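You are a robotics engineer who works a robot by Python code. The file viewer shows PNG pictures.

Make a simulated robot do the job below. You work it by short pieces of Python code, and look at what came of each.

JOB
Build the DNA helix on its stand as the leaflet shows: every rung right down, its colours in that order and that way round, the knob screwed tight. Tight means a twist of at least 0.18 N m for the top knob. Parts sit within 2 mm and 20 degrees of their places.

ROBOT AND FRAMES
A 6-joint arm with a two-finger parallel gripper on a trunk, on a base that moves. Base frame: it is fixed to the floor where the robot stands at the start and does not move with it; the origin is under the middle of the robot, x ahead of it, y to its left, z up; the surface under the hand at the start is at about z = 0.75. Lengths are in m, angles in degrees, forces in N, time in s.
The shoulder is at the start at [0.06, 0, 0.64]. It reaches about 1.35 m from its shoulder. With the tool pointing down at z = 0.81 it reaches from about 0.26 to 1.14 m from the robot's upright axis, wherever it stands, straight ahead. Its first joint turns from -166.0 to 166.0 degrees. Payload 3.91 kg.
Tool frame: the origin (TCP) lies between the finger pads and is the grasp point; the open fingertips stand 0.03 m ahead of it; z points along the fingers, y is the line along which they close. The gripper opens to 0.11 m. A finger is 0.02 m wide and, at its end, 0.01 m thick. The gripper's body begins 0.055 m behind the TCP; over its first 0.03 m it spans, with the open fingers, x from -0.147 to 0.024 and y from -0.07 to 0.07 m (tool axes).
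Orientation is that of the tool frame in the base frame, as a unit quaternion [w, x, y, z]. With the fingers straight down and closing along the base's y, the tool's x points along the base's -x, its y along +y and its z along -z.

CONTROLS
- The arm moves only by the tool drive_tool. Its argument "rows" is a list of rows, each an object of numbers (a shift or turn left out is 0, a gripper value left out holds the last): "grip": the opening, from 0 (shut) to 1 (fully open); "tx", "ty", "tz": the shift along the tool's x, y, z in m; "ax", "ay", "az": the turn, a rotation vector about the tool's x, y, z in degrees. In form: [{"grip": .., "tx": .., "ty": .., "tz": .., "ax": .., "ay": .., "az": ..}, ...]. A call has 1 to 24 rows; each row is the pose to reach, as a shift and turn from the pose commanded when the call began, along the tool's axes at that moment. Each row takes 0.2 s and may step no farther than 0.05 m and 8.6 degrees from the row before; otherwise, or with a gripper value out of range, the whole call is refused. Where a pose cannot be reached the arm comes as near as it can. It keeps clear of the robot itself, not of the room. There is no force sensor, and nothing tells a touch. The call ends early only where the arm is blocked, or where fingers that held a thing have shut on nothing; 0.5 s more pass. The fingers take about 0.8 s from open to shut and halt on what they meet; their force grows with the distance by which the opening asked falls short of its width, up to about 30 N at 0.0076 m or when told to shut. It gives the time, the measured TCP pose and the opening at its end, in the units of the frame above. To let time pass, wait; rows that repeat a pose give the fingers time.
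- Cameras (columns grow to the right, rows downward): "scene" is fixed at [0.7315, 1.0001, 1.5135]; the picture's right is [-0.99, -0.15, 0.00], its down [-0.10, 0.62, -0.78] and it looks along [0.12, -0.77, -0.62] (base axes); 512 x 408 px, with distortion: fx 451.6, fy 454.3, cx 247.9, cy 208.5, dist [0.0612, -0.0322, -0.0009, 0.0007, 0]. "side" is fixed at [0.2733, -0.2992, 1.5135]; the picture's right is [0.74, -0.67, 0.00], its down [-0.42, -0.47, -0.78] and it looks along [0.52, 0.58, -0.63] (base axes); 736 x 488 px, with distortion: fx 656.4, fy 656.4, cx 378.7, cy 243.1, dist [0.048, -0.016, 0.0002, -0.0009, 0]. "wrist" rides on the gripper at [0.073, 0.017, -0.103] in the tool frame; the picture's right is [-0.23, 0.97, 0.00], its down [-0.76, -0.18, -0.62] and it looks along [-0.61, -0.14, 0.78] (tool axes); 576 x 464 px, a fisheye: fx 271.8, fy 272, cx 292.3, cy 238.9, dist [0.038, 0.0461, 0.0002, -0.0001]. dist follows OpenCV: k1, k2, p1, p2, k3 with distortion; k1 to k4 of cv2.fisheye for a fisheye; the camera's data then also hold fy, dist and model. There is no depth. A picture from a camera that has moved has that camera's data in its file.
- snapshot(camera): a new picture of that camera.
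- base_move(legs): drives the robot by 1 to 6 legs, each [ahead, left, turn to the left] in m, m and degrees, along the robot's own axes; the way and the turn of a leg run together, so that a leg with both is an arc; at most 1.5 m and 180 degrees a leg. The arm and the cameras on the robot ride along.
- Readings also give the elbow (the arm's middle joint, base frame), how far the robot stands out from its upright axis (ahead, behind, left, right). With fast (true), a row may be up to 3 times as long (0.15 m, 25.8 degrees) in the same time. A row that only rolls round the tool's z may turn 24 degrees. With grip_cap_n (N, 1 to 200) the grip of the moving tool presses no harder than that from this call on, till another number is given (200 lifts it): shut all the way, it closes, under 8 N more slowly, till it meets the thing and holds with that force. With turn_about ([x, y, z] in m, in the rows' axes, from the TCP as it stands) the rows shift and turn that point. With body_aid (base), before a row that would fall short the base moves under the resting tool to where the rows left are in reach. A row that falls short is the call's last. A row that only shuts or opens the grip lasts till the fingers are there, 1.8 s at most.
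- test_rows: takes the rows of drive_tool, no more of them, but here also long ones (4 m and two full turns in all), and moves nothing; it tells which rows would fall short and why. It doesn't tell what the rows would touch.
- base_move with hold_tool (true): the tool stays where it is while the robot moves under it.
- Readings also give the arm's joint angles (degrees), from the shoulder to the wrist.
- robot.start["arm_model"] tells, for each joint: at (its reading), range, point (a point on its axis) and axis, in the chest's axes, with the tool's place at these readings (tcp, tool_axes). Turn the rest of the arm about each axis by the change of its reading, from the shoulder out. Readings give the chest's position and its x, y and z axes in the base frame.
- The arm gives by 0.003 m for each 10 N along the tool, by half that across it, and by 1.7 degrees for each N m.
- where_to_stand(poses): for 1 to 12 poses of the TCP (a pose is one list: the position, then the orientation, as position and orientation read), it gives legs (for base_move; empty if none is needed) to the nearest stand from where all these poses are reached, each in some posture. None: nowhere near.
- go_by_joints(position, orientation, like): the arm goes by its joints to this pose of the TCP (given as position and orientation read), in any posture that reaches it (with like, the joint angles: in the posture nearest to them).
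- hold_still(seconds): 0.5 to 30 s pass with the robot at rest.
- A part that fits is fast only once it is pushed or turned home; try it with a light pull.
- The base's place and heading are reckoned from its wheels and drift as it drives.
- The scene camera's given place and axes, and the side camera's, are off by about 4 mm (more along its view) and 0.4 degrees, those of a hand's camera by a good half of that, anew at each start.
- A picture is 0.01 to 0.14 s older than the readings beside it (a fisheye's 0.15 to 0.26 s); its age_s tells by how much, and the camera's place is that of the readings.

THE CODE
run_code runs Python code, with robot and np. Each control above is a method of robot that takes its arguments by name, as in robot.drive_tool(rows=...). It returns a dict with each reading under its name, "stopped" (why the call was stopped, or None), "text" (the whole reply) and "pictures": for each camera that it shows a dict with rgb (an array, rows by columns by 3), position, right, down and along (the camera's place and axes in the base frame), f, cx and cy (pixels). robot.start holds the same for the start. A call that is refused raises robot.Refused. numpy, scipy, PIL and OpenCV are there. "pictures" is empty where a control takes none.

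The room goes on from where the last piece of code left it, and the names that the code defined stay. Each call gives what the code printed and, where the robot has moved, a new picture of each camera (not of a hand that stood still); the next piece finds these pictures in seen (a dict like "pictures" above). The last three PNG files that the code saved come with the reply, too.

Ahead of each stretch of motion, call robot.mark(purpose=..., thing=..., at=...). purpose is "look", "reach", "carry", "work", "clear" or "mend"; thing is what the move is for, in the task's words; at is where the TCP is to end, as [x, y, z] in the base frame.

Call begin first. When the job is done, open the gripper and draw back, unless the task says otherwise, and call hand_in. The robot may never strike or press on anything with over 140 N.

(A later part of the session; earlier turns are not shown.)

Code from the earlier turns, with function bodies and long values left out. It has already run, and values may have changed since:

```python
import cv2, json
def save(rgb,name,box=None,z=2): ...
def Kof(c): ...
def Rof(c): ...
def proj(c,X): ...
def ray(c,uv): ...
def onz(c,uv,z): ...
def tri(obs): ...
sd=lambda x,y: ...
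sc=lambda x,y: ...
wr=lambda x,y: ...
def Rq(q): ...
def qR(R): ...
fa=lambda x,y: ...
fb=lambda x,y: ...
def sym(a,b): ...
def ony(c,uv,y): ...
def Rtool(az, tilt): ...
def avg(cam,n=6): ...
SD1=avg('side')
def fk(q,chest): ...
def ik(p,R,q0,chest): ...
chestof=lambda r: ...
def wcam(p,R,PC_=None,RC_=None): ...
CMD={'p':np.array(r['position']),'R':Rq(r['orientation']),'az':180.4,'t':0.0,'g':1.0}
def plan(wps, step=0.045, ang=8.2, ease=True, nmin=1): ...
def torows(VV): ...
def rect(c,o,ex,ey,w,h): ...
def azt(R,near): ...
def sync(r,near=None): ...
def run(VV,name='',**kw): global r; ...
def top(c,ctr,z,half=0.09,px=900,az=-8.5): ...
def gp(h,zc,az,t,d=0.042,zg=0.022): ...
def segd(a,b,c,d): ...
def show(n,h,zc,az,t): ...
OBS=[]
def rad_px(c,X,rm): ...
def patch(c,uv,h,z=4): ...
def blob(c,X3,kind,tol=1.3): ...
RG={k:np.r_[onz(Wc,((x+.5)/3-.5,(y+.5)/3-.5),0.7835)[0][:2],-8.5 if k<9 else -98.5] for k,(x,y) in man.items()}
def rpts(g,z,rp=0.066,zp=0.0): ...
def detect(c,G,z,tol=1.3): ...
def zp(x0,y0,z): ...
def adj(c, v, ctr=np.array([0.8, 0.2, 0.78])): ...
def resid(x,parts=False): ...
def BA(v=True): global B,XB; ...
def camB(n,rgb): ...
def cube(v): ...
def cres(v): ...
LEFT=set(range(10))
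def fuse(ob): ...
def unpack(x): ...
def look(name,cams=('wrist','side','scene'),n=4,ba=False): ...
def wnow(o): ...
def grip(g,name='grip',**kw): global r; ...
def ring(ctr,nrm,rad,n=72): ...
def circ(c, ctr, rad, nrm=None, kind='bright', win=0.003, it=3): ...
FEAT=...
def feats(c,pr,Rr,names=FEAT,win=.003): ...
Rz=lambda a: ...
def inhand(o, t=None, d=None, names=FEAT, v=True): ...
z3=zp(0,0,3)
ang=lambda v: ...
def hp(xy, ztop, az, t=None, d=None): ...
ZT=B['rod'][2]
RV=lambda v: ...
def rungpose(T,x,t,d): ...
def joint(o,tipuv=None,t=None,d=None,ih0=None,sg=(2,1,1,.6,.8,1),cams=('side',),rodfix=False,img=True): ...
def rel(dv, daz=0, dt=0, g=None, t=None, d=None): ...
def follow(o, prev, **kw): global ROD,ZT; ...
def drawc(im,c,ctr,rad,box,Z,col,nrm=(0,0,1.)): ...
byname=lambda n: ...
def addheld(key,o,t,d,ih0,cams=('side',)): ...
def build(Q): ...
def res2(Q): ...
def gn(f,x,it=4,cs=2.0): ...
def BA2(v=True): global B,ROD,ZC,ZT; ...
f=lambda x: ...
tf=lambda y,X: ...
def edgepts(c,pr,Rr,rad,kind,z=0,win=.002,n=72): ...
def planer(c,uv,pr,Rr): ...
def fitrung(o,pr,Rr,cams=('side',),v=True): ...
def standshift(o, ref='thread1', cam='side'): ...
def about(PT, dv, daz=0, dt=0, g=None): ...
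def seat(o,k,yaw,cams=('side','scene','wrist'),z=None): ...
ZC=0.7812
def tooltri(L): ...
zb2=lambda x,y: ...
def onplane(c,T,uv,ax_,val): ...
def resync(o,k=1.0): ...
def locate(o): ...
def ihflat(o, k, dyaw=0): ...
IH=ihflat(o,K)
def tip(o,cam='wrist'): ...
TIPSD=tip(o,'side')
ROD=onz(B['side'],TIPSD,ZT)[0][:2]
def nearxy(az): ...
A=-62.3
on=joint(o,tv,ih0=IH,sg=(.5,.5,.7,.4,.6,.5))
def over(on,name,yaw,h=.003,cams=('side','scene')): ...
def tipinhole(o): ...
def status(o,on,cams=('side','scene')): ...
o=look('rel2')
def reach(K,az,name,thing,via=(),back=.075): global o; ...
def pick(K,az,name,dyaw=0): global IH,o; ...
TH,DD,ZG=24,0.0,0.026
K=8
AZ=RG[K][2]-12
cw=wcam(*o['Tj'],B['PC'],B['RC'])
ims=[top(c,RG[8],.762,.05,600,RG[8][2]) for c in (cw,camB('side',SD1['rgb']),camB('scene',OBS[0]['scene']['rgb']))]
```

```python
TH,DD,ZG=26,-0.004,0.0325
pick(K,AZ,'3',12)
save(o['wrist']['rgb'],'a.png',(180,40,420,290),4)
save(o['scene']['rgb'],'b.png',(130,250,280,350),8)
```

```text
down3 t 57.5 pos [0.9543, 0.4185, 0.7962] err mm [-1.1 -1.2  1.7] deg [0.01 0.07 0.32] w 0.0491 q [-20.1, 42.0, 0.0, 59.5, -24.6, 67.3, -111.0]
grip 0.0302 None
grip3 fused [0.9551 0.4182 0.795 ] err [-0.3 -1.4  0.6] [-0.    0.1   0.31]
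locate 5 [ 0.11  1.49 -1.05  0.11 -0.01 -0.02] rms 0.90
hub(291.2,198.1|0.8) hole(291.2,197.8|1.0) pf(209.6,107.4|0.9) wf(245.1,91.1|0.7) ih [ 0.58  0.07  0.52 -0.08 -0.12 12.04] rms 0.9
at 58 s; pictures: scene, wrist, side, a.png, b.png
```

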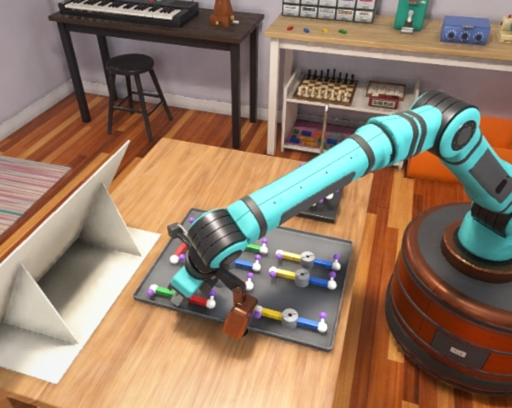

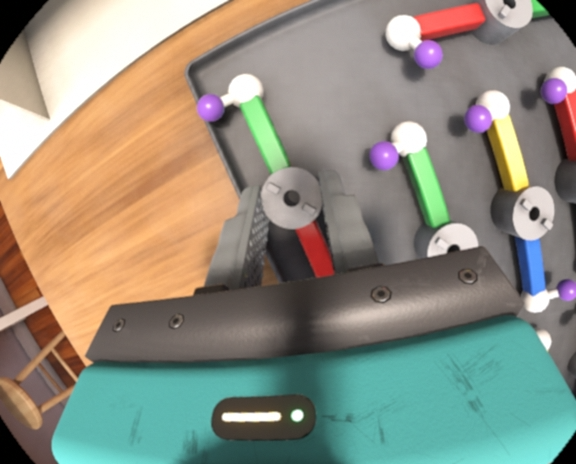

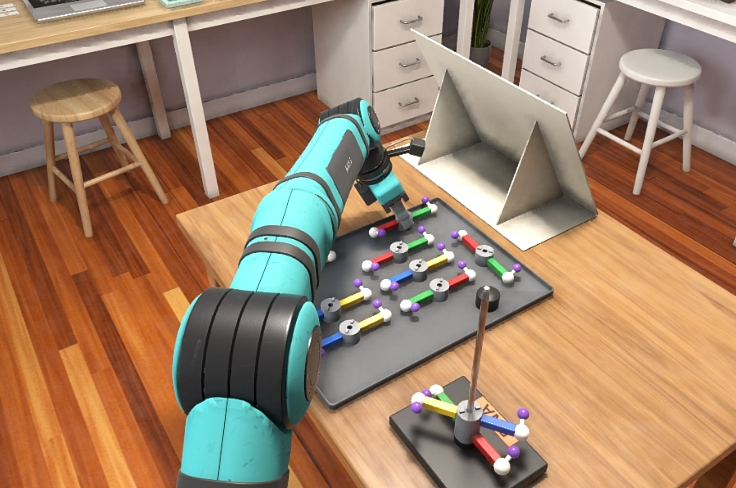

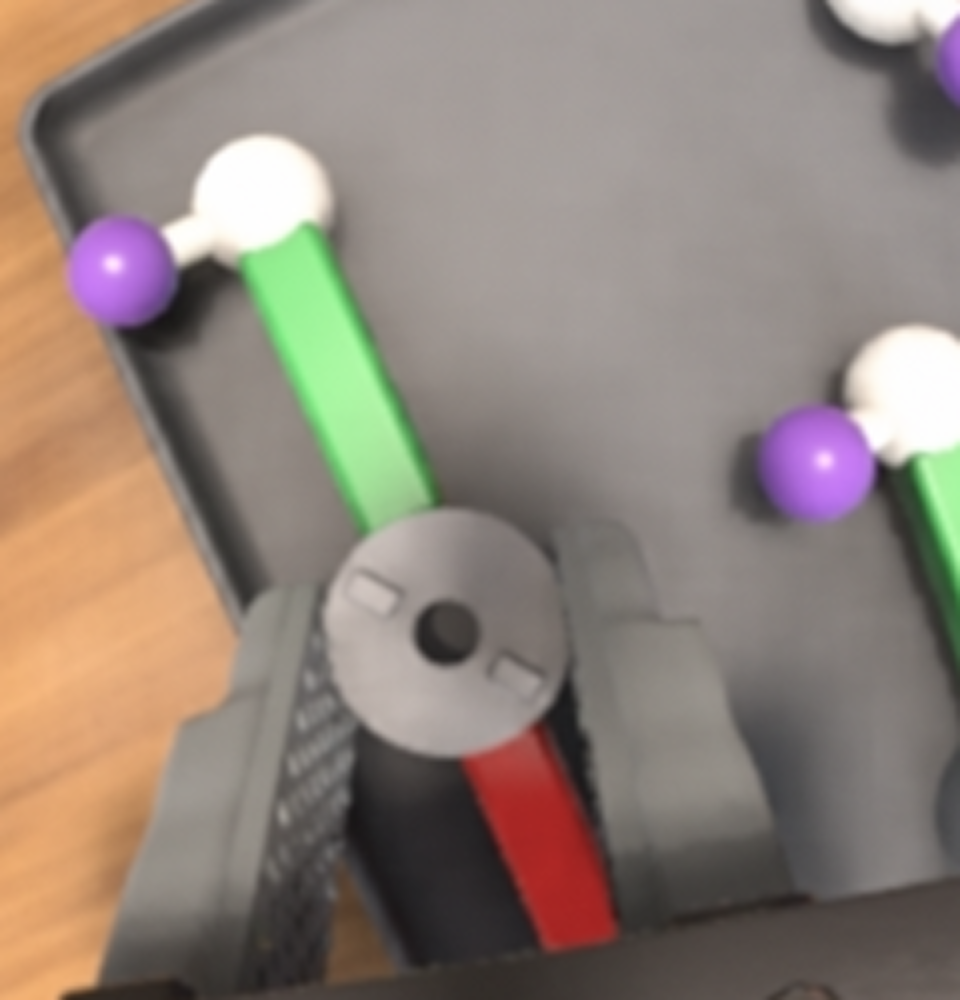

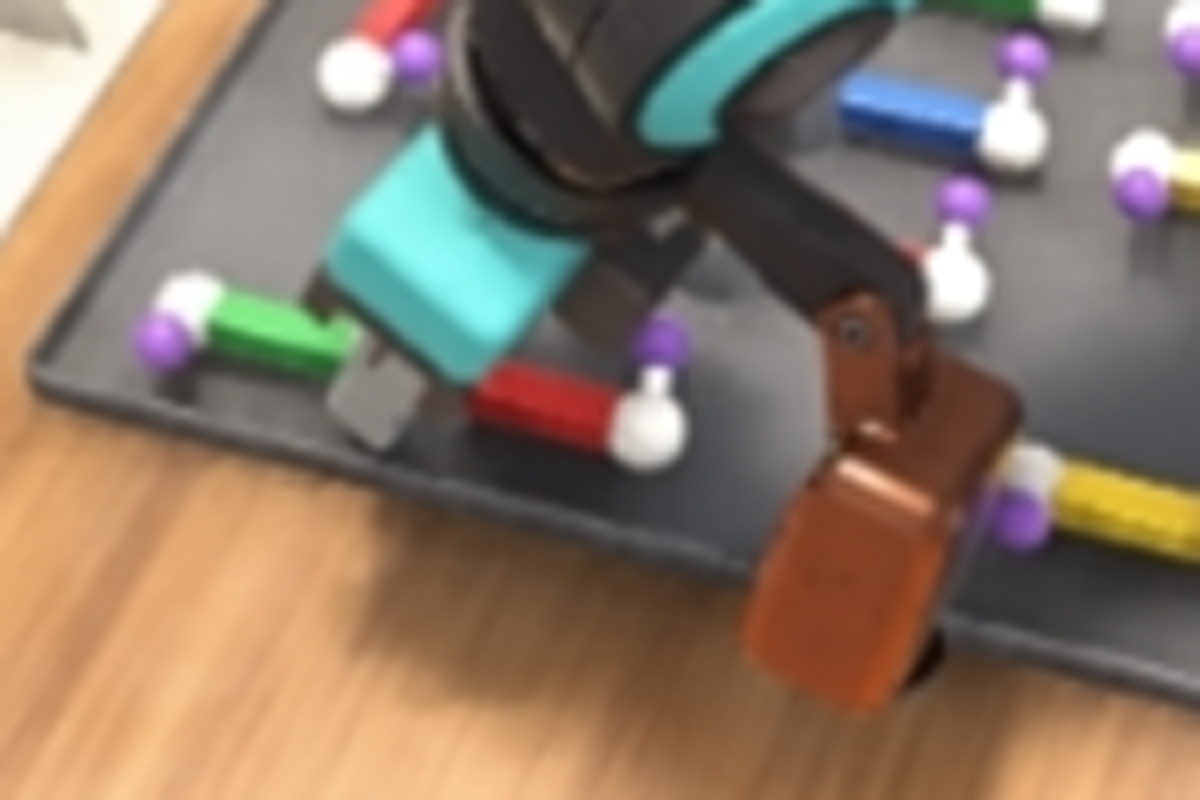

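```python
def near(name,cams=('side','scene')):
    global o,on
    o=look('near'+name,n=6); tv=tip(o); on=joint(o,tv,ih0=IH,sg=(.5,.5,.7,.4,.6,.5),cams=cams); resync(o,.5)
    return tv
YAW=-26.6; A=YAW-IH[5]; nx=ROD-(Rz(A)@[.026,-.012,0])[:2]
robot.mark(purpose="carry",thing="rung 3 (red-green)",at=list(hp(ROD,.9,A)[0]))
VV=plan([hp(RG[K],B['z']+.06,AZ),hp((0.79,0.22),1.02,-30),hp(nx+[.01,.06],ZT+.043,A+2),hp(nx,ZT+.037,A)])
run(VV,'carry3'); tv=near('3')
save(o['wrist']['rgb'],'a.png',(180,40,420,290),4)
assert tv is not None and on['off'][2]>.007
o=over(on,'over3',YAW)
```

```text
carry3 t 61.6 pos [0.6841, 0.0433, 1.0913] err mm [ 0.9 -1.1 -0.7] deg [0.   0.05 0.27] w 0.0302 q [-10.8, -3.1, 0.0, 93.4, -24.7, 81.3, -107.3]
near3 fused [0.6839 0.0435 1.091 ] err [ 0.7 -0.9 -1. ] [0.03 0.1  0.27]
tip wrist (array([0.705 , 0.0092, 1.0378]), np.float64(0.003188341938990696), np.float64(1.0))
wrist hub(290.7,198.0|0.5) hole(291.0,197.9|1.0) pf(209.6,107.4|0.9) wf(244.3,90.3|0.5)
side pf(513.7,233.4|0.8) pn(411.5,277.7|0.9) wn(402.8,273.7|0.7)
scene hole(333.3,94.3|0.6) pf(304.7,89.7|1.0) pn(363.7,97.5|0.9) wn(359.9,106.2|0.9)
cost 27.2 hand [-0.14  0.45 -0.36  0.07  0.03 -0.  ] ih [ 0.69  0.12  0.41 -0.09 -0.08 12.  ] rod [ 0.46 -2.29  1.16]
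hub bottom - tip mm [-12.18  27.21  10.87] top z 1.0738 yaw -26.37 lean deg [0.11 0.02]
over3 t 62.4 pos [0.6946, 0.0152, 1.0842] err mm [-0.8 -2.   0. ] deg [ 0.03  0.2  -0.13] w 0.0302 q [-7.8, -3.4, 0.0, 94.5, -24.3, 79.6, -109.5]
over3 fused [0.6948 0.0157 1.0843] err [-0.6 -1.5  0.1] [ 0.02  0.2  -0.08]
wrist hub(290.8,197.9|0.6) hole(291.0,197.9|1.0) pf(209.6,107.4|0.9) wf(244.2,90.2|0.6)
side pf(541.0,246.4|0.9) pn(439.5,291.4|0.9) wf(550.3,264.8|0.6) wn(430.1,286.9|0.7)
scene hole(329.2,90.6|0.6) pf(299.7,87.4|1.0) pn(356.8,95.2|1.0) wf(302.8,87.8|0.6) wn(353.2,102.9|0.8)
cost 27.7 hand [ 1.87 -0.12 -0.32 -0.   -0.01 -0.01] ih [ 0.65  0.21  0.32 -0.08 -0.12 11.91] rod [-0.04  0.07  0.  ]
hub bottom - tip mm [ 0.56 -0.81  3.7 ] top z 1.0667 yaw -26.92 lean deg [0.17 0.09]
at 62 s; pictures: scene, wrist, side, a.png
```

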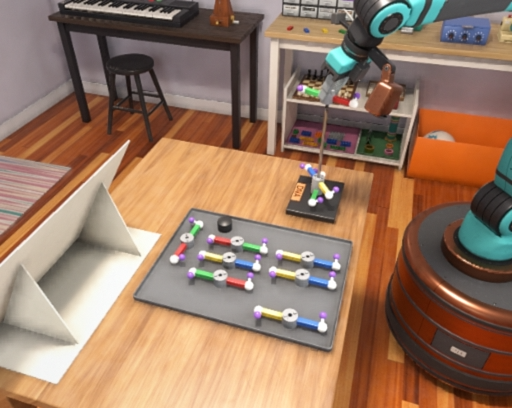

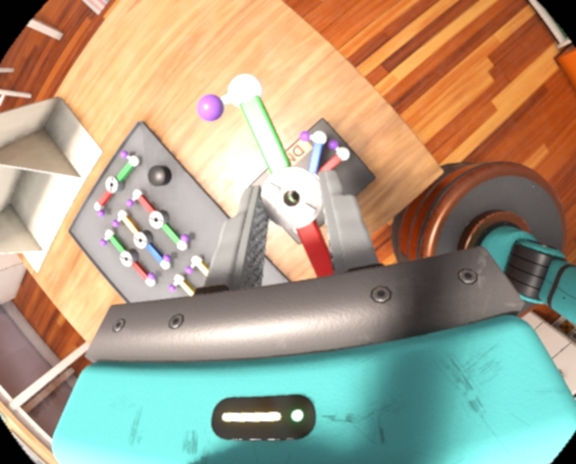

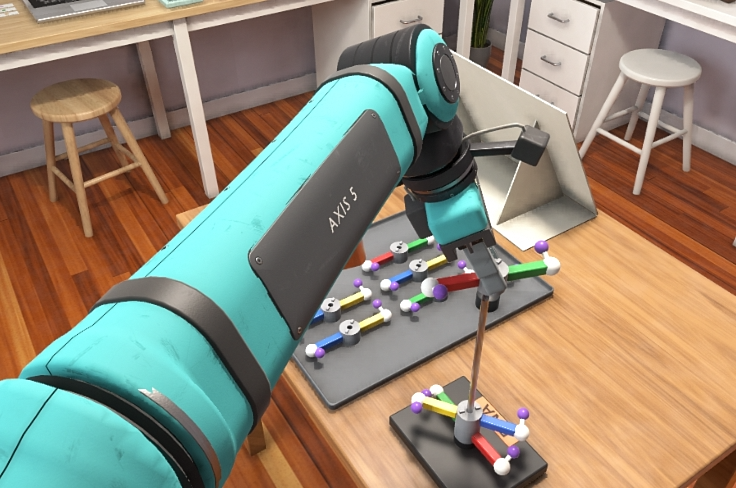

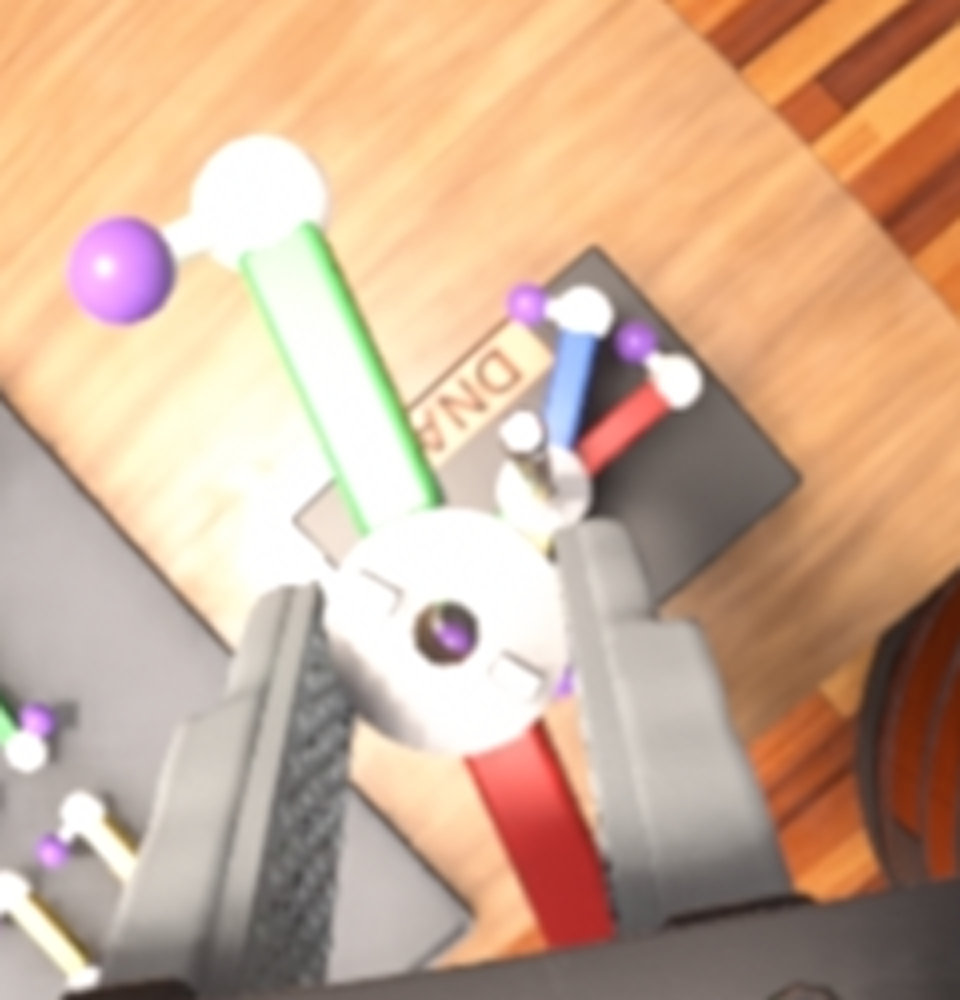

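```python
print(tv,zp(180,40,4)(522,433))
def holeview(o,name='a.png',Z=24,h=16):
    c=wcam(*o['Tj'],B['PC'],B['RC']); u=proj(c,o['top'])[0].round().astype(int); box=(u[0]-h,u[1]-h,u[0]+h,u[1]+h)
    im=cv2.resize(np.ascontiguousarray(o['wrist']['rgb'][box[1]:box[3],box[0]:box[2]]),None,fx=Z,fy=Z,interpolation=cv2.INTER_CUBIC); im2=im.copy()
    drawc(im,c,o['top'],.0044,box,Z,(0,0,255)); drawc(im,c,o['top']-[0,0,.024],.0044,box,Z,(0,160,0)); drawc(im,c,np.r_[o['top'][:2],o['tp'][2]],.003,box,Z,(255,0,0)); save(np.hstack([im,im2]),name,z=1); print(box)
holeview(o)
def fixedonly(o,yaw,z):
    x=np.r_[ROD*1e3,z*1e3,yaw] if len(np.atleast_1d(z))==1 else np.r_[np.array(z)*1e3,yaw]; CS={n:camB(n,o[n]['rgb']) for n in('side','scene')}
    Fs={n:{a:b for a,b in feats(c,x[:3]*1e-3,Rz(x[3]),['pf','pn'],.004).items() if b[2]>.7} for n,c in CS.items()}
    f=lambda x:np.concatenate([(proj(CS[n],x[:3]*1e-3+Rz(x[3])@FEAT[a][0]+[0,0,B['zp']])[0]-b[0]) for n,F in Fs.items() for a,b in F.items()])
    x,sv=gn(f,x); print(o['name'],'fixed cams',{n:list(F) for n,F in Fs.items()},x.round(2),f(x).round(1)); return x
for n in('over2','thread2','thread2b','slide2a','slide2b','near3','over3'):
    a=byname(n); fixedonly(a,a['yaw'],a['top'])
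```

```text
[309.8621 147.5812] [310.125 147.875]
(np.int64(275), np.int64(182), np.int64(307), np.int64(214))
over2 fixed cams {'side': ['pf', 'pn'], 'scene': ['pf', 'pn']} [ 704.25   12.2  1065.03  -62.39] [ 0.1 -0.1 -0.   0.   0.2  0.1  0.   0.1]
thread2 fixed cams {'side': ['pf', 'pn'], 'scene': ['pf', 'pn']} [ 704.24   11.89 1040.24  -61.87] [ 0.   0.1 -0.1 -0.  -0.1  0.2 -0.1 -0.3]
thread2b fixed cams {'side': ['pf', 'pn'], 'scene': ['pf', 'pn']} [ 704.53   12.91 1037.56  -61.99] [-0.  -0.   0.   0.1  0.1  0.1 -0.2 -0.2]
slide2a fixed cams {'side': ['pf'], 'scene': ['pf', 'pn']} [ 704.63   12.69 1007.35  -61.81] [ 0. -0.  0.  0.  0.  0.]
slide2b fixed cams {'side': ['pf', 'pn'], 'scene': ['pf', 'pn']} [703.84  12.45 922.12 -62.15] [-0.   0.  -0.   0.   0.1  0.2 -0.2 -0.3]
near3 fixed cams {'side': ['pf', 'pn'], 'scene': ['pf', 'pn']} [ 692.39   36.66 1073.49  -26.62] [-0.1 -0.   0.   0.   0.4 -0.1 -0.4  0.1]
over3 fixed cams {'side': ['pf', 'pn'], 'scene': ['pf', 'pn']} [ 705.67    9.74 1065.61  -27.12] [ 0.  -0.1  0.1 -0.   0.4  0.  -0.2  0.2]
at 62 s; pictures: a.png
```

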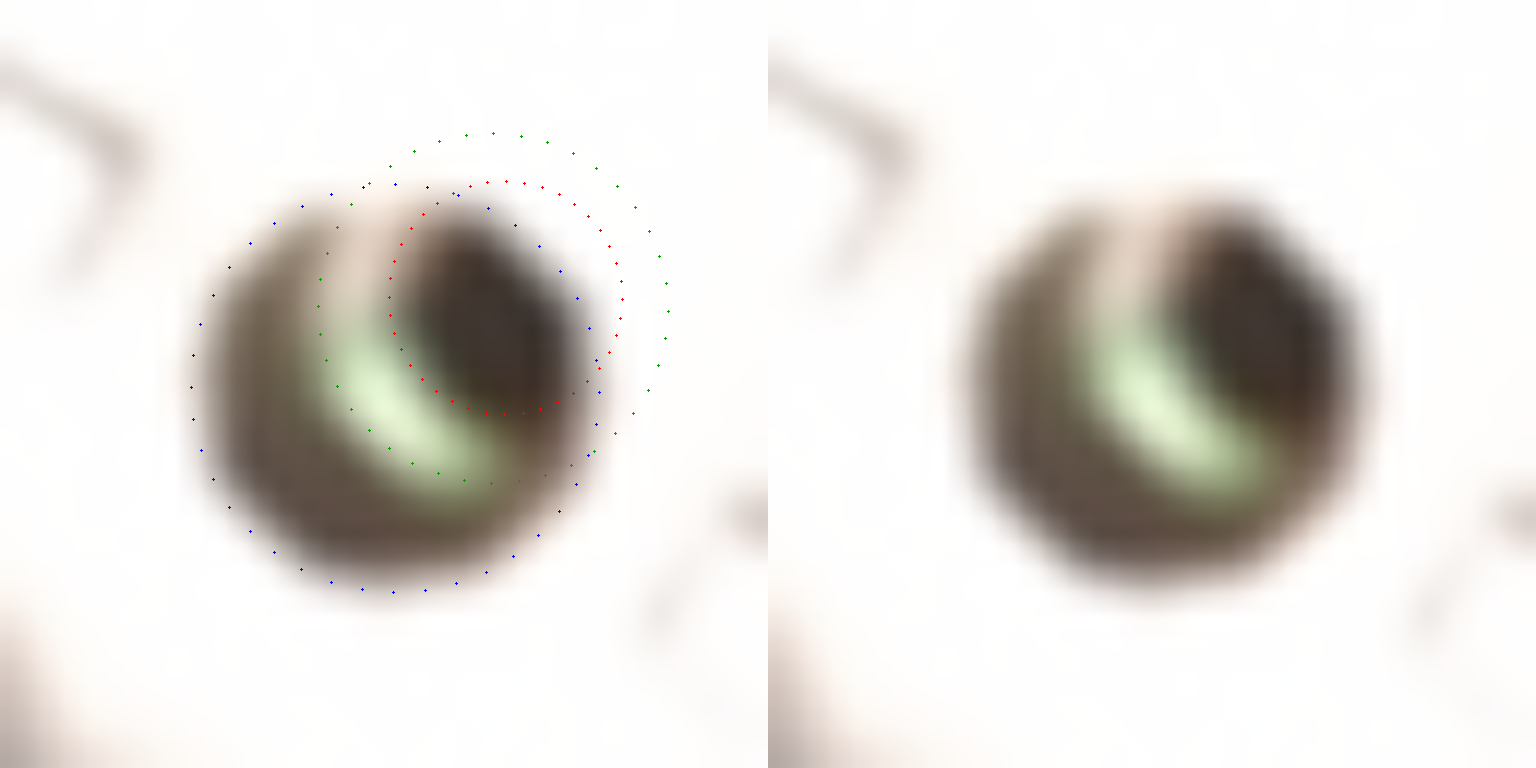

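```python
for n in('pre3','grip3','near3','over3'):
    a=byname(n); print(n); standshift(a,'pre3'); standshift(a,'pre3','scene') if n!='pre3' else 0; seat(a,2,-62.6,('side','scene'))
print(tip(byname('grip3'),'side')-TIPSD)
save(np.hstack([byname(n)['side']['rgb'][230:400,440:520] for n in('grip3','near3','over3')]),'a.png',z=7)
save(np.hstack([byname(n)['scene']['rgb'][70:200,295:350] for n in('pre2','near3','over3')]),'b.png',z=9)
```

```text
pre3
stand shift mm [-0. -0.] turn 0.00
rung 2 {'side': ['pf', 'pn'], 'scene': ['pf', 'pn']} xy [703.9  12.4] top 829.7 +-0.4 less k*24: 781.7 yaw -62.7 rms 0.9
grip3
stand shift mm [0.01 0.  ] turn 0.00
stand shift mm [-3.01  4.18] turn -2.78
rung 2 {'side': ['pf', 'pn'], 'scene': ['pf']} xy [703.9  12.4] top 829.6 +-0.5 less k*24: 781.6 yaw -62.6 rms 1.9
near3
stand shift mm [-0.15  0.13] turn -0.14
stand shift mm [-0.75  0.88] turn 1.07
rung 2 {'side': ['pf', 'pn'], 'scene': ['pf', 'pn']} xy [703.9  12.5] top 829.3 +-0.4 less k*24: 781.3 yaw -62.6 rms 0.2
over3
stand shift mm [-0.13  0.11] turn -0.10
stand shift mm [-0.85  0.87] turn 1.03
rung 2 {'side': ['pf', 'pn'], 'scene': ['pf', 'pn']} xy [704.   12.6] top 829.2 +-0.4 less k*24: 781.2 yaw -62.6 rms 0.3
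tip side (array([0.704 , 0.0124, 1.0378]), np.float64(0.0030331806026858577), np.float64(1.0))
[-0.0141 -0.0108]
at 62 s; pictures: a.png, b.png
```

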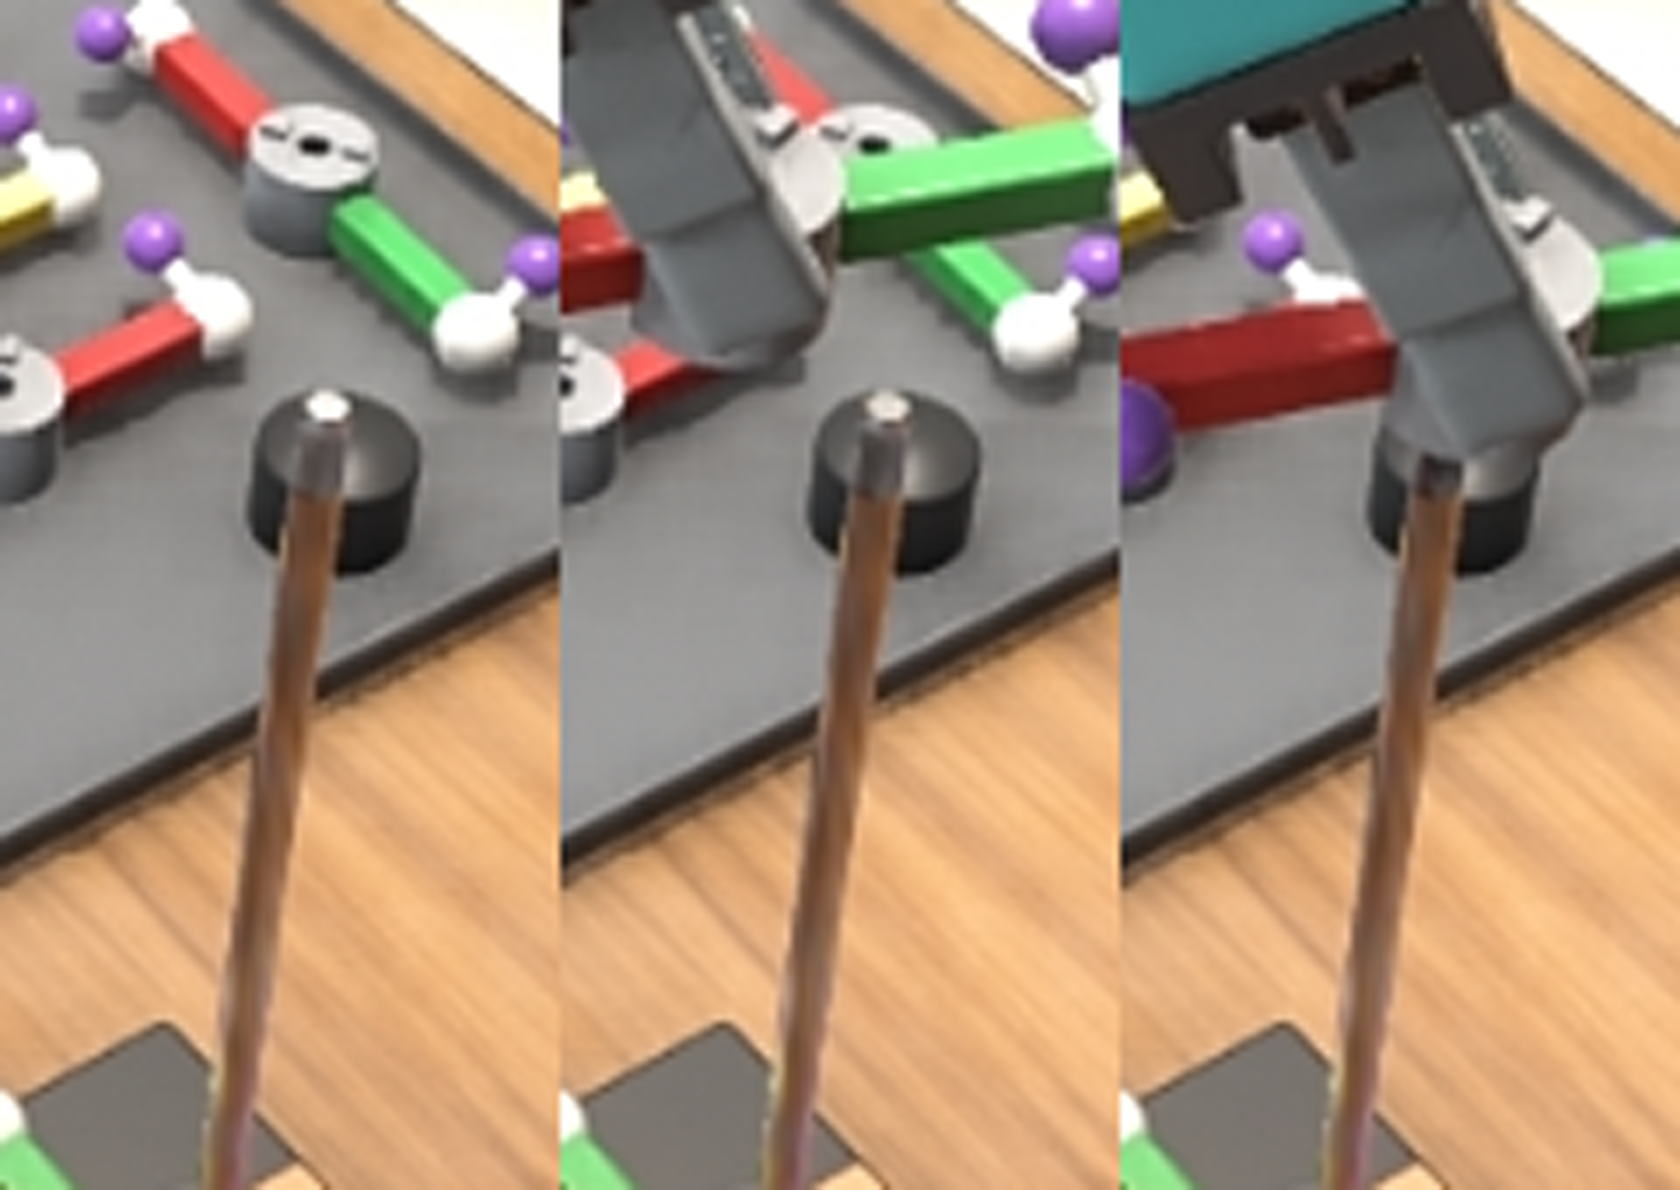

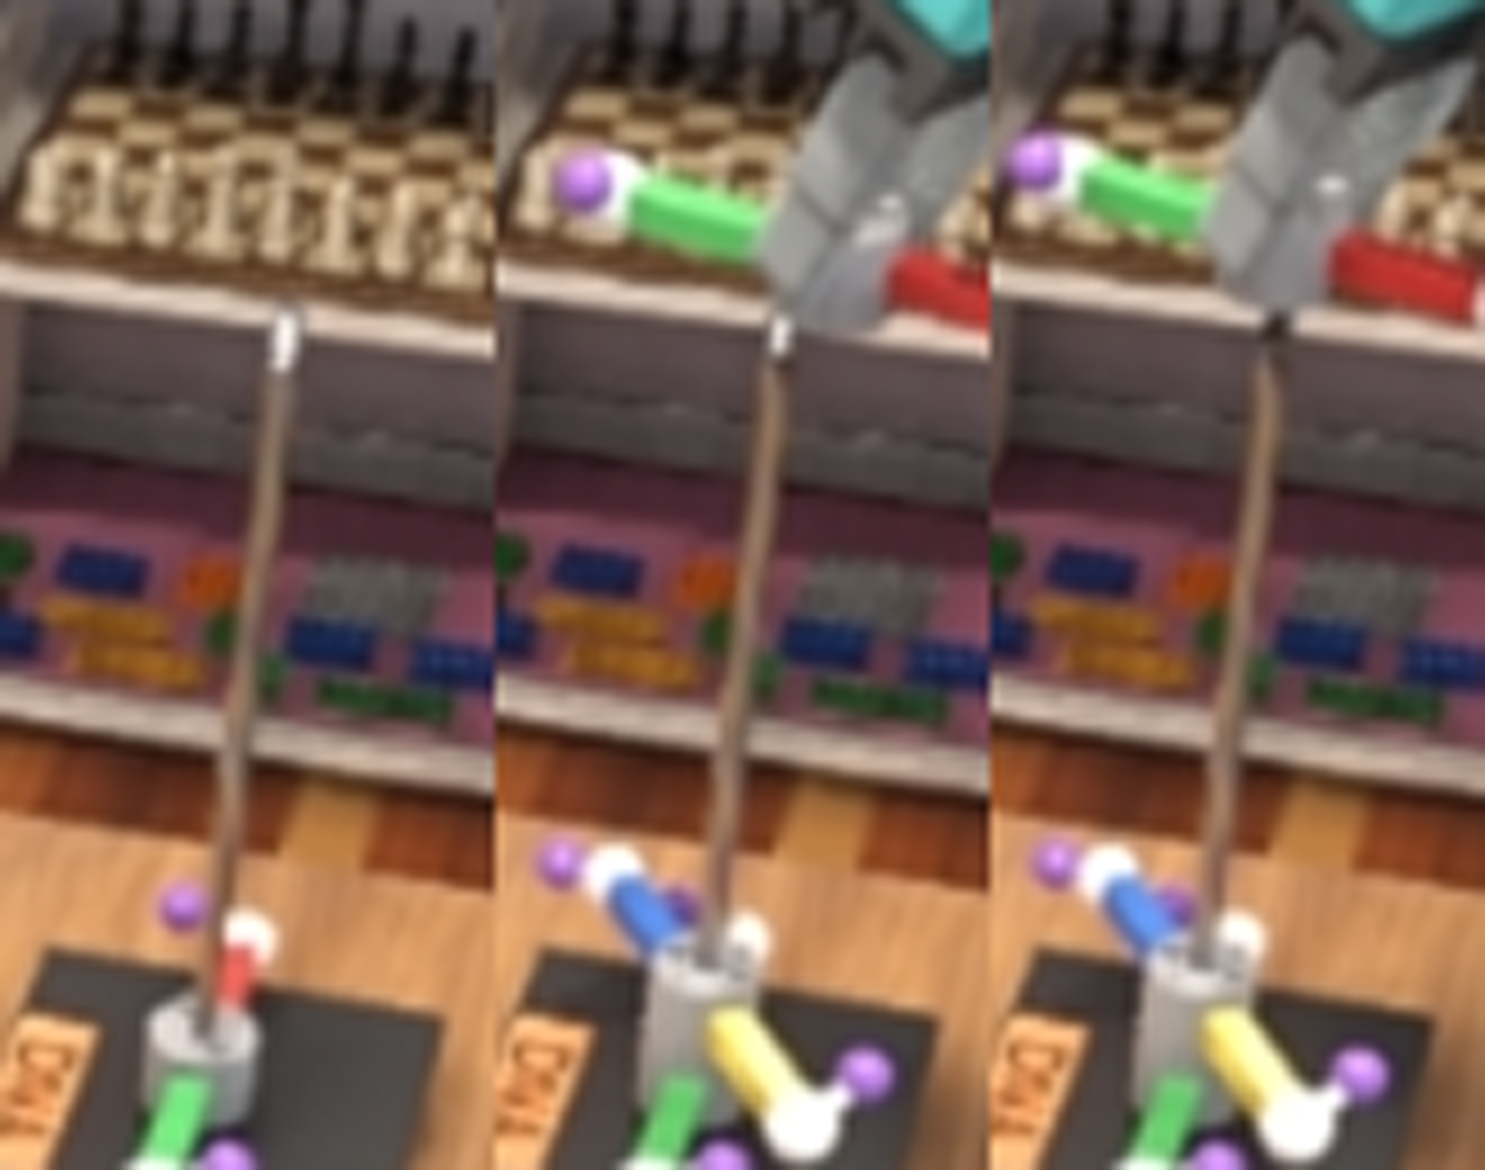

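```python
import time
a=robot.snapshot(camera='wrist')['pictures']['wrist']; print(a['age_s'],a['position'],o['wrist']['position'])
time.sleep(0.5)
b_=robot.snapshot(camera='wrist')['pictures']['wrist']; print(b_['age_s'],b_['position'])
save(np.hstack([x_['rgb'][182:214,275:307] for x_ in(o['wrist'],seen['wrist'],a,b_)]),'a.png',z=12)
```

```text
0.216 [ 0.701  -0.0097  1.2084] [ 0.701  -0.0097  1.2084]
0.216 [ 0.701  -0.0097  1.2084]
at 62 s; pictures: a.png
```

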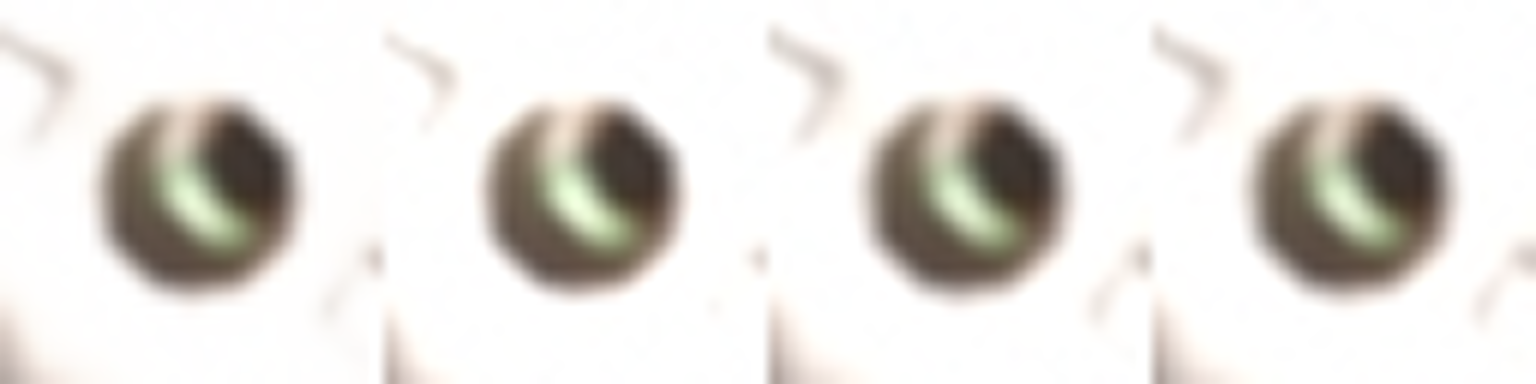

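```python
ov=o
r=robot.hold_still(seconds=0.5)
o=look('over3b',n=4); xf=fixedonly(o,ov['yaw'],ov['top'])
save(np.hstack([x_['wrist']['rgb'][182:214,275:307] for x_ in(ov,o)]),'a.png',z=20)
```

```text
over3b fused [0.6948 0.0158 1.0845] err [-0.6 -1.4  0.3] [-0.01  0.14 -0.08]
over3b fixed cams {'side': ['pf', 'pn'], 'scene': ['pf', 'pn']} [ 705.63    9.85 1065.83  -27.2 ] [-0.  -0.   0.2 -0.1  0.4  0.  -0.1  0.2]
at 63 s; pictures: scene, wrist, side, a.png
```

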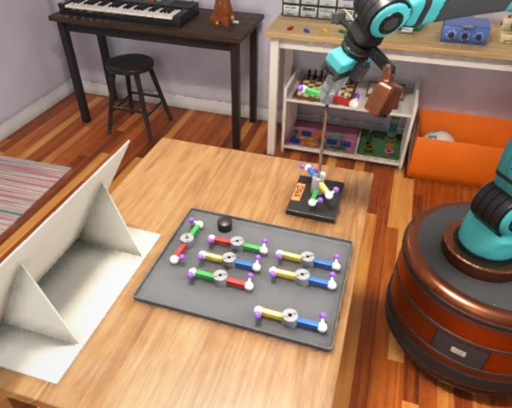

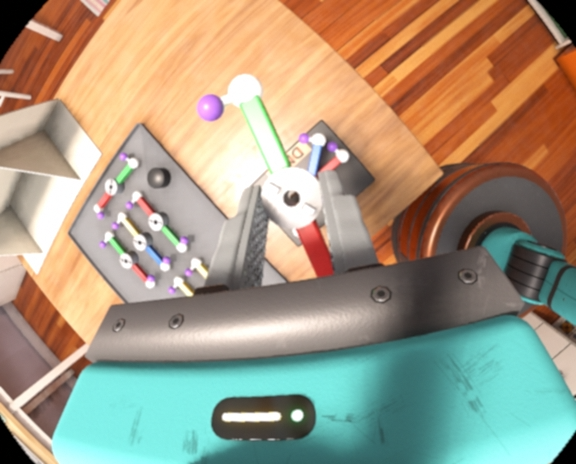

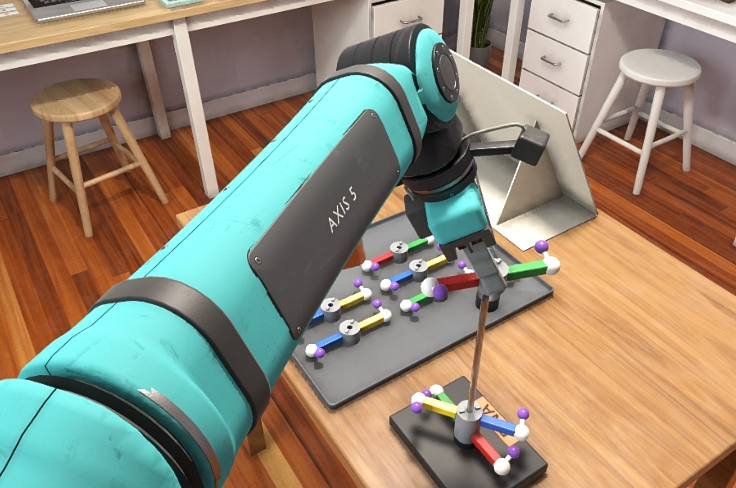

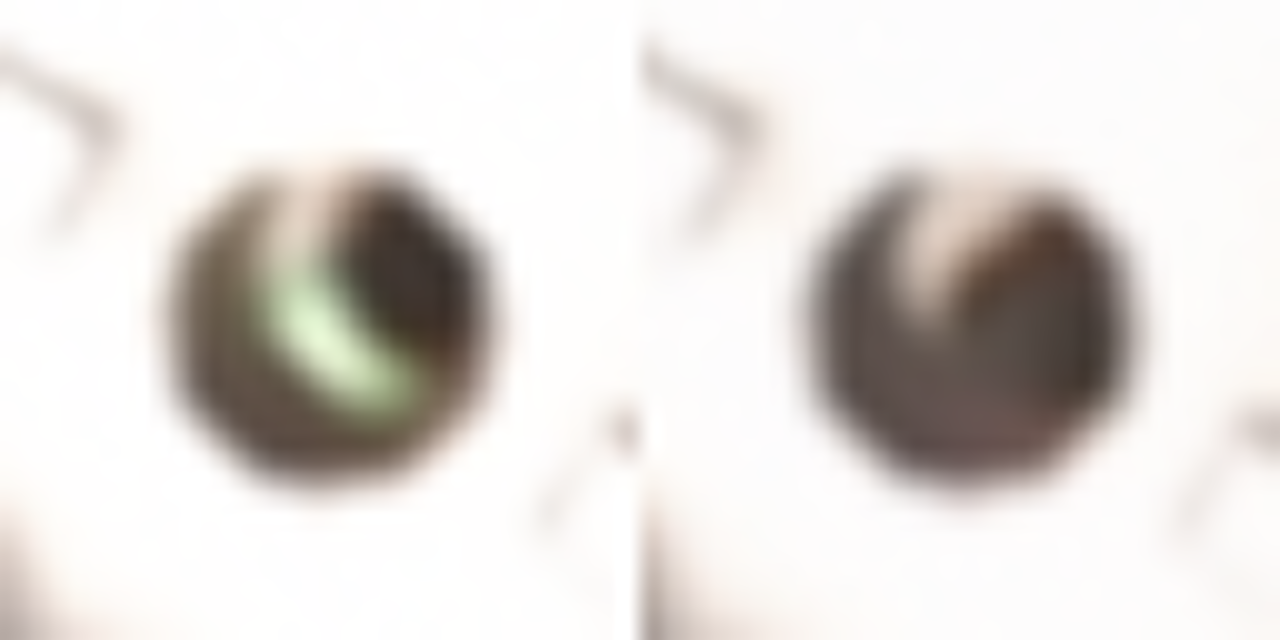

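```python
CEN=np.array([704.1,12.6]); ZTF=1037.5
def fixedonly(o,yaw,p,cams=('side','scene'),prior=None):
    x=np.r_[np.array(p)*1e3,yaw]; x0=x.copy(); CS={n:camB(n,o[n]['rgb']) for n in cams}
    for _ in range(2):
        Fs={n:{a:b for a,b in feats(c,x[:3]*1e-3,Rz(x[3]),['pf','pn'],.004).items() if b[2]>.6 and abs(b[1]-.0071)<.0007} for n,c in CS.items()}
        f=lambda x:np.concatenate([(x-x0)/[12,12,12,4]]+[(proj(CS[n],x[:3]*1e-3+Rz(x[3])@FEAT[a][0]+[0,0,B['zp']])[0]-b[0])*b[2]**2 for n,F in Fs.items() for a,b in F.items()])
        x,sv=gn(f,x)
    print(o['name'],{n:list(F) for n,F in Fs.items()},'off',(x[:2]-CEN).round(2),'top %.1f'%x[2],'inserted %.1f'%(ZTF+24-x[2]),'yaw %.2f'%x[3],'res',f(x)[4:].round(1),'vs reading',(x-x0).round(1)); o['fx']=x; o['nf']=sum(len(F) for F in Fs.values()); return x
def held(name,n=4):
    global o,xf
    o=look(name,n=n); pr,Rr=rungpose(o['T'],IH,TH,DD); xf=fixedonly(o,ang(Rr[:,0]),pr); return xf
def toward(ins,yaw,lead=.002,step=.005,gain=1.0):
    d=(CEN-xf[:2])*1e-3*gain; dz=(ZTF+24-ins-xf[2])*1e-3; da=(yaw-xf[3]+180)%360-180
    V1=plan([rel([d[0],d[1],max(dz,-lead)],daz=da),rel([d[0],d[1],dz],daz=da)],step=step)
    return V1
run(toward(17,YAW,lead=.0015,step=.004),'thread3'); held('thread3')
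```

```text
thread3 t 64.7 pos [0.6947, 0.0184, 1.0644] err mm [ 0.9 -1.5  1.6] deg [-0.11  0.18 -0.12] w 0.0302 q [-8.1, -3.5, 0.0, 96.6, -24.5, 77.8, -108.8]
thread3 fused [0.6948 0.0187 1.0645] err [ 1.  -1.2  1.7] [-0.04  0.23 -0.14]
thread3 {'side': ['pf', 'pn'], 'scene': ['pf']} off [0.08 0.3 ] top 1046.6 inserted 14.9 yaw -26.67 res [ 0.  -0.   0.1 -0.   0.2  0.1] vs reading [ 0.9  0.8 -1.2 -0.4]
at 65 s; pictures: scene, wrist, side
```

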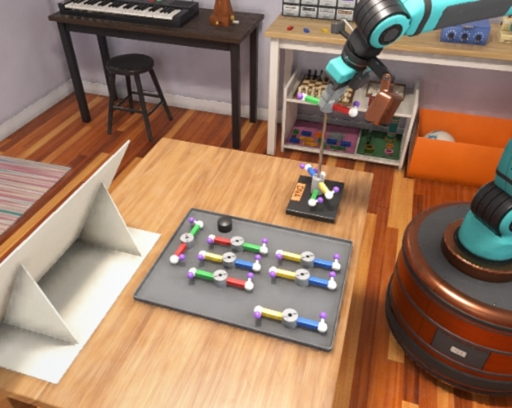

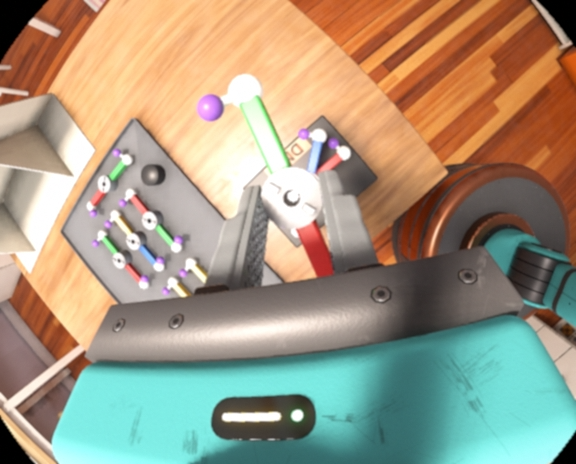

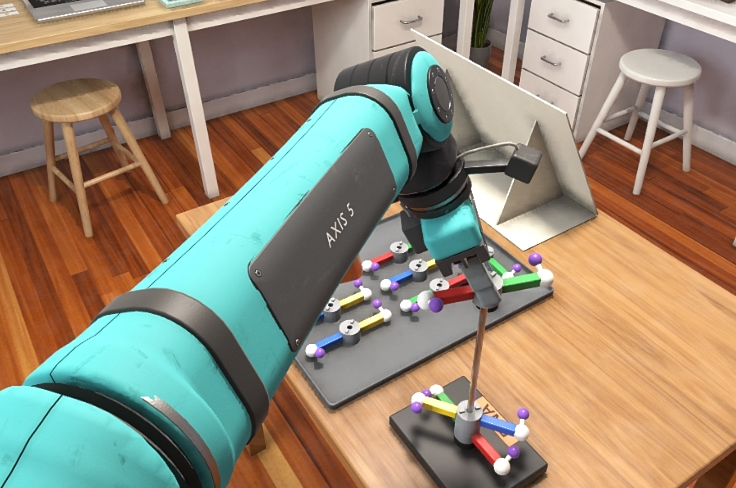

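```python
run(toward(25.5,YAW,step=.004),'pass3'); held('pass3')
save(o['wrist']['rgb'],'a.png',(250,160,330,240),8)
assert ZTF+24-xf[2]>23.5
run(toward(ZTF+24-903,YAW,lead=.01,step=.012),'slide3'); held('slide3'); print(tip(o,'side'),TIPSD)
save(o['side']['rgb'],'b.png',(380,200,580,480),4)
```

```text
pass3 t 65.8 pos [0.6949, 0.0194, 1.0534] err mm [ 1.2 -0.2  1.2] deg [-0.04  0.25 -0.45] w 0.0302 q [-8.1, -3.5, 0.0, 97.8, -24.6, 76.7, -108.3]
pass3 fused [0.6947 0.0193 1.0538] err [ 1.  -0.3  1.7] [-0.05  0.28 -0.33]
pass3 {'side': ['pf', 'pn'], 'scene': ['pf']} off [0.04 0.14] top 1036.0 inserted 25.5 yaw -26.59 res [-0.1  0.1  0.1 -0.1  0.1  0. ] vs reading [ 1.   0.1 -1.1 -0.2]
slide3 t 68.8 pos [0.6939, 0.0192, 0.9195] err mm [ 0.2 -0.3  0.3] deg [-0.1   0.15 -0.32] w 0.0301 q [-8.1, -2.0, 0.0, 110.3, -26.8, 64.0, -101.8]
slide3 fused [0.6942 0.0198 0.919 ] err [ 0.5  0.3 -0.2] [-0.09  0.19 -0.3 ]
slide3 {'side': ['pf', 'pn'], 'scene': ['pf']} off [0.4  0.37] top 901.4 inserted 160.1 yaw -26.57 res [-0.   0.   0.  -0.  -0.  -0.1] vs reading [ 1.8 -0.2 -0.9 -0.2]
tip side (array([0.7052, 0.0125, 1.0378]), np.float64(0.002891785280811105), np.float64(0.2916666666666667))
[487.0504 287.0155] [486.362  287.5831]
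at 69 s; pictures: scene, wrist, side, a.png, b.png
```

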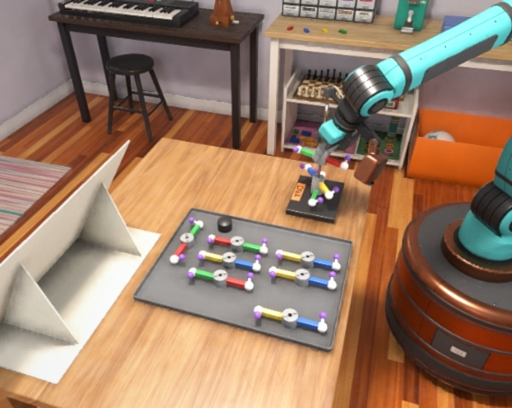

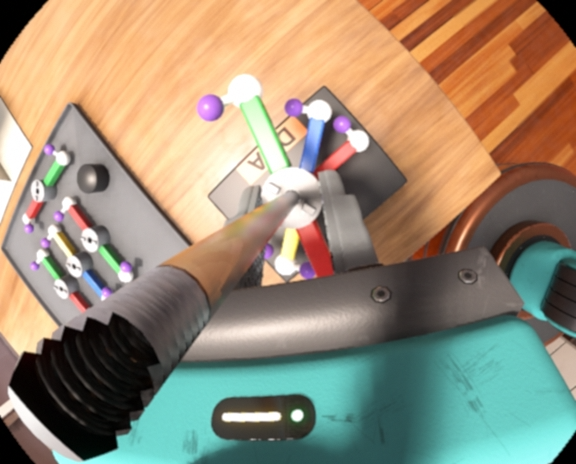

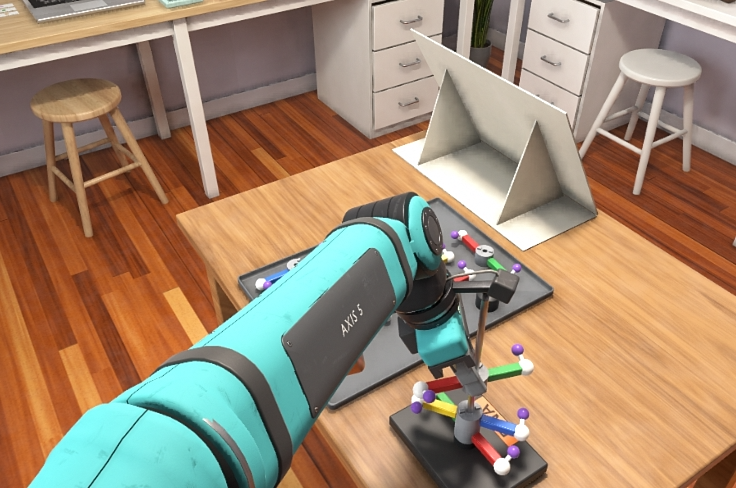

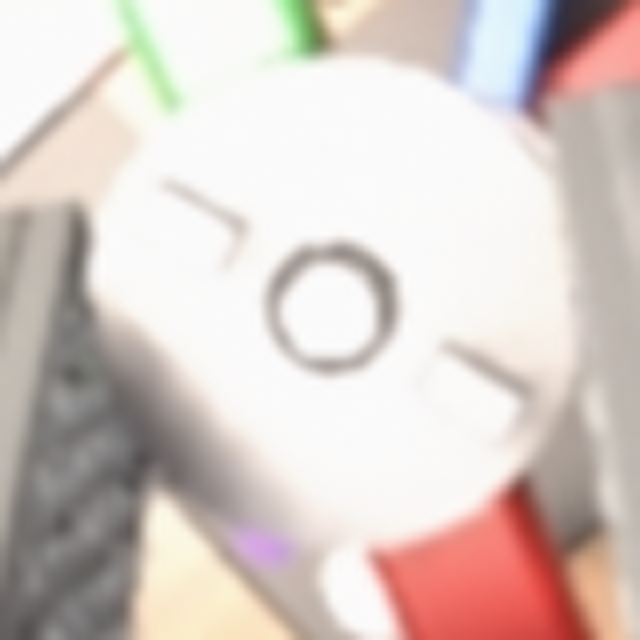

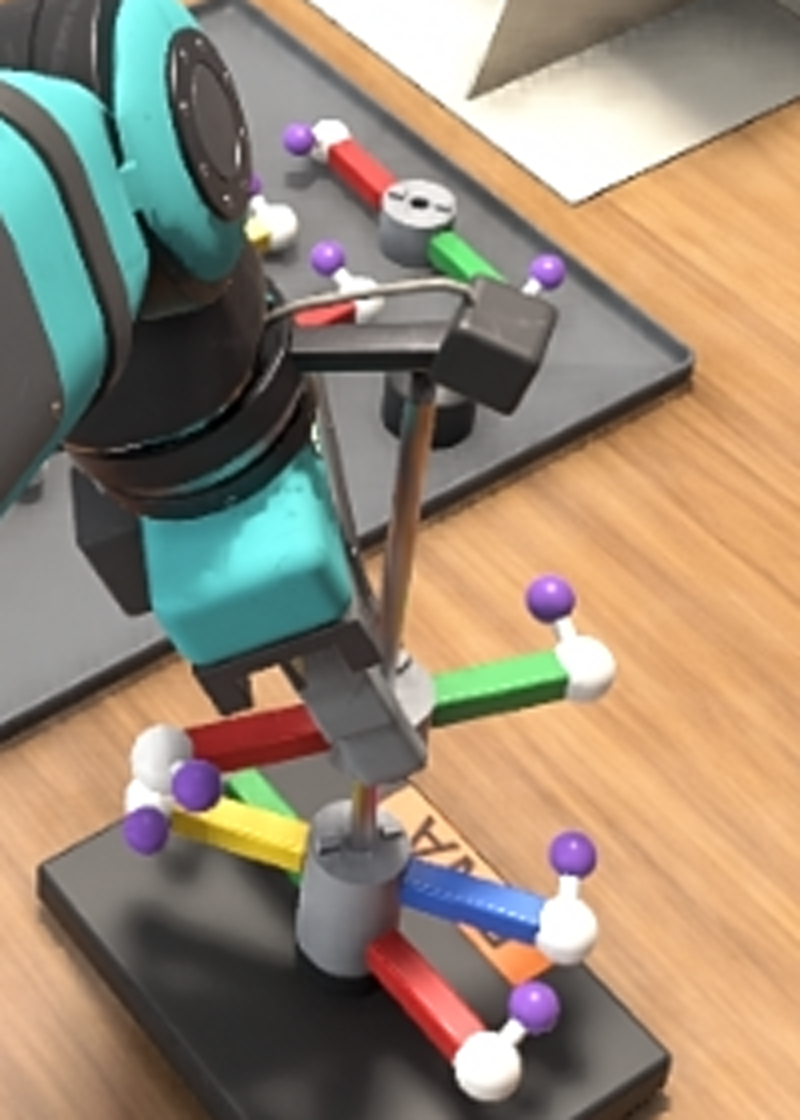

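```python
robot.mark(purpose="clear",thing="rung 3 (red-green)",at=list(CMD['p']-.05*CMD['R'][:,2]))
grip(0.44)
o=look('rel3'); x3=seat(o,3,YAW,('side','scene'))
save(o['side']['rgb'],'b.png',(380,280,580,488),5)
```

```text
grip 0.0483 None
rel3 fused [0.6939 0.0202 0.9189] err [ 0.2  0.7 -0.3] [-0.13  0.3  -0.3 ]
rung 3 {'side': ['pf', 'pn'], 'scene': ['pf', 'pn']} xy [703.9  12.8] top 853.2 +-0.4 less k*24: 781.2 yaw -26.6 rms 0.4
at 69 s; pictures: scene, wrist, side, b.png
```

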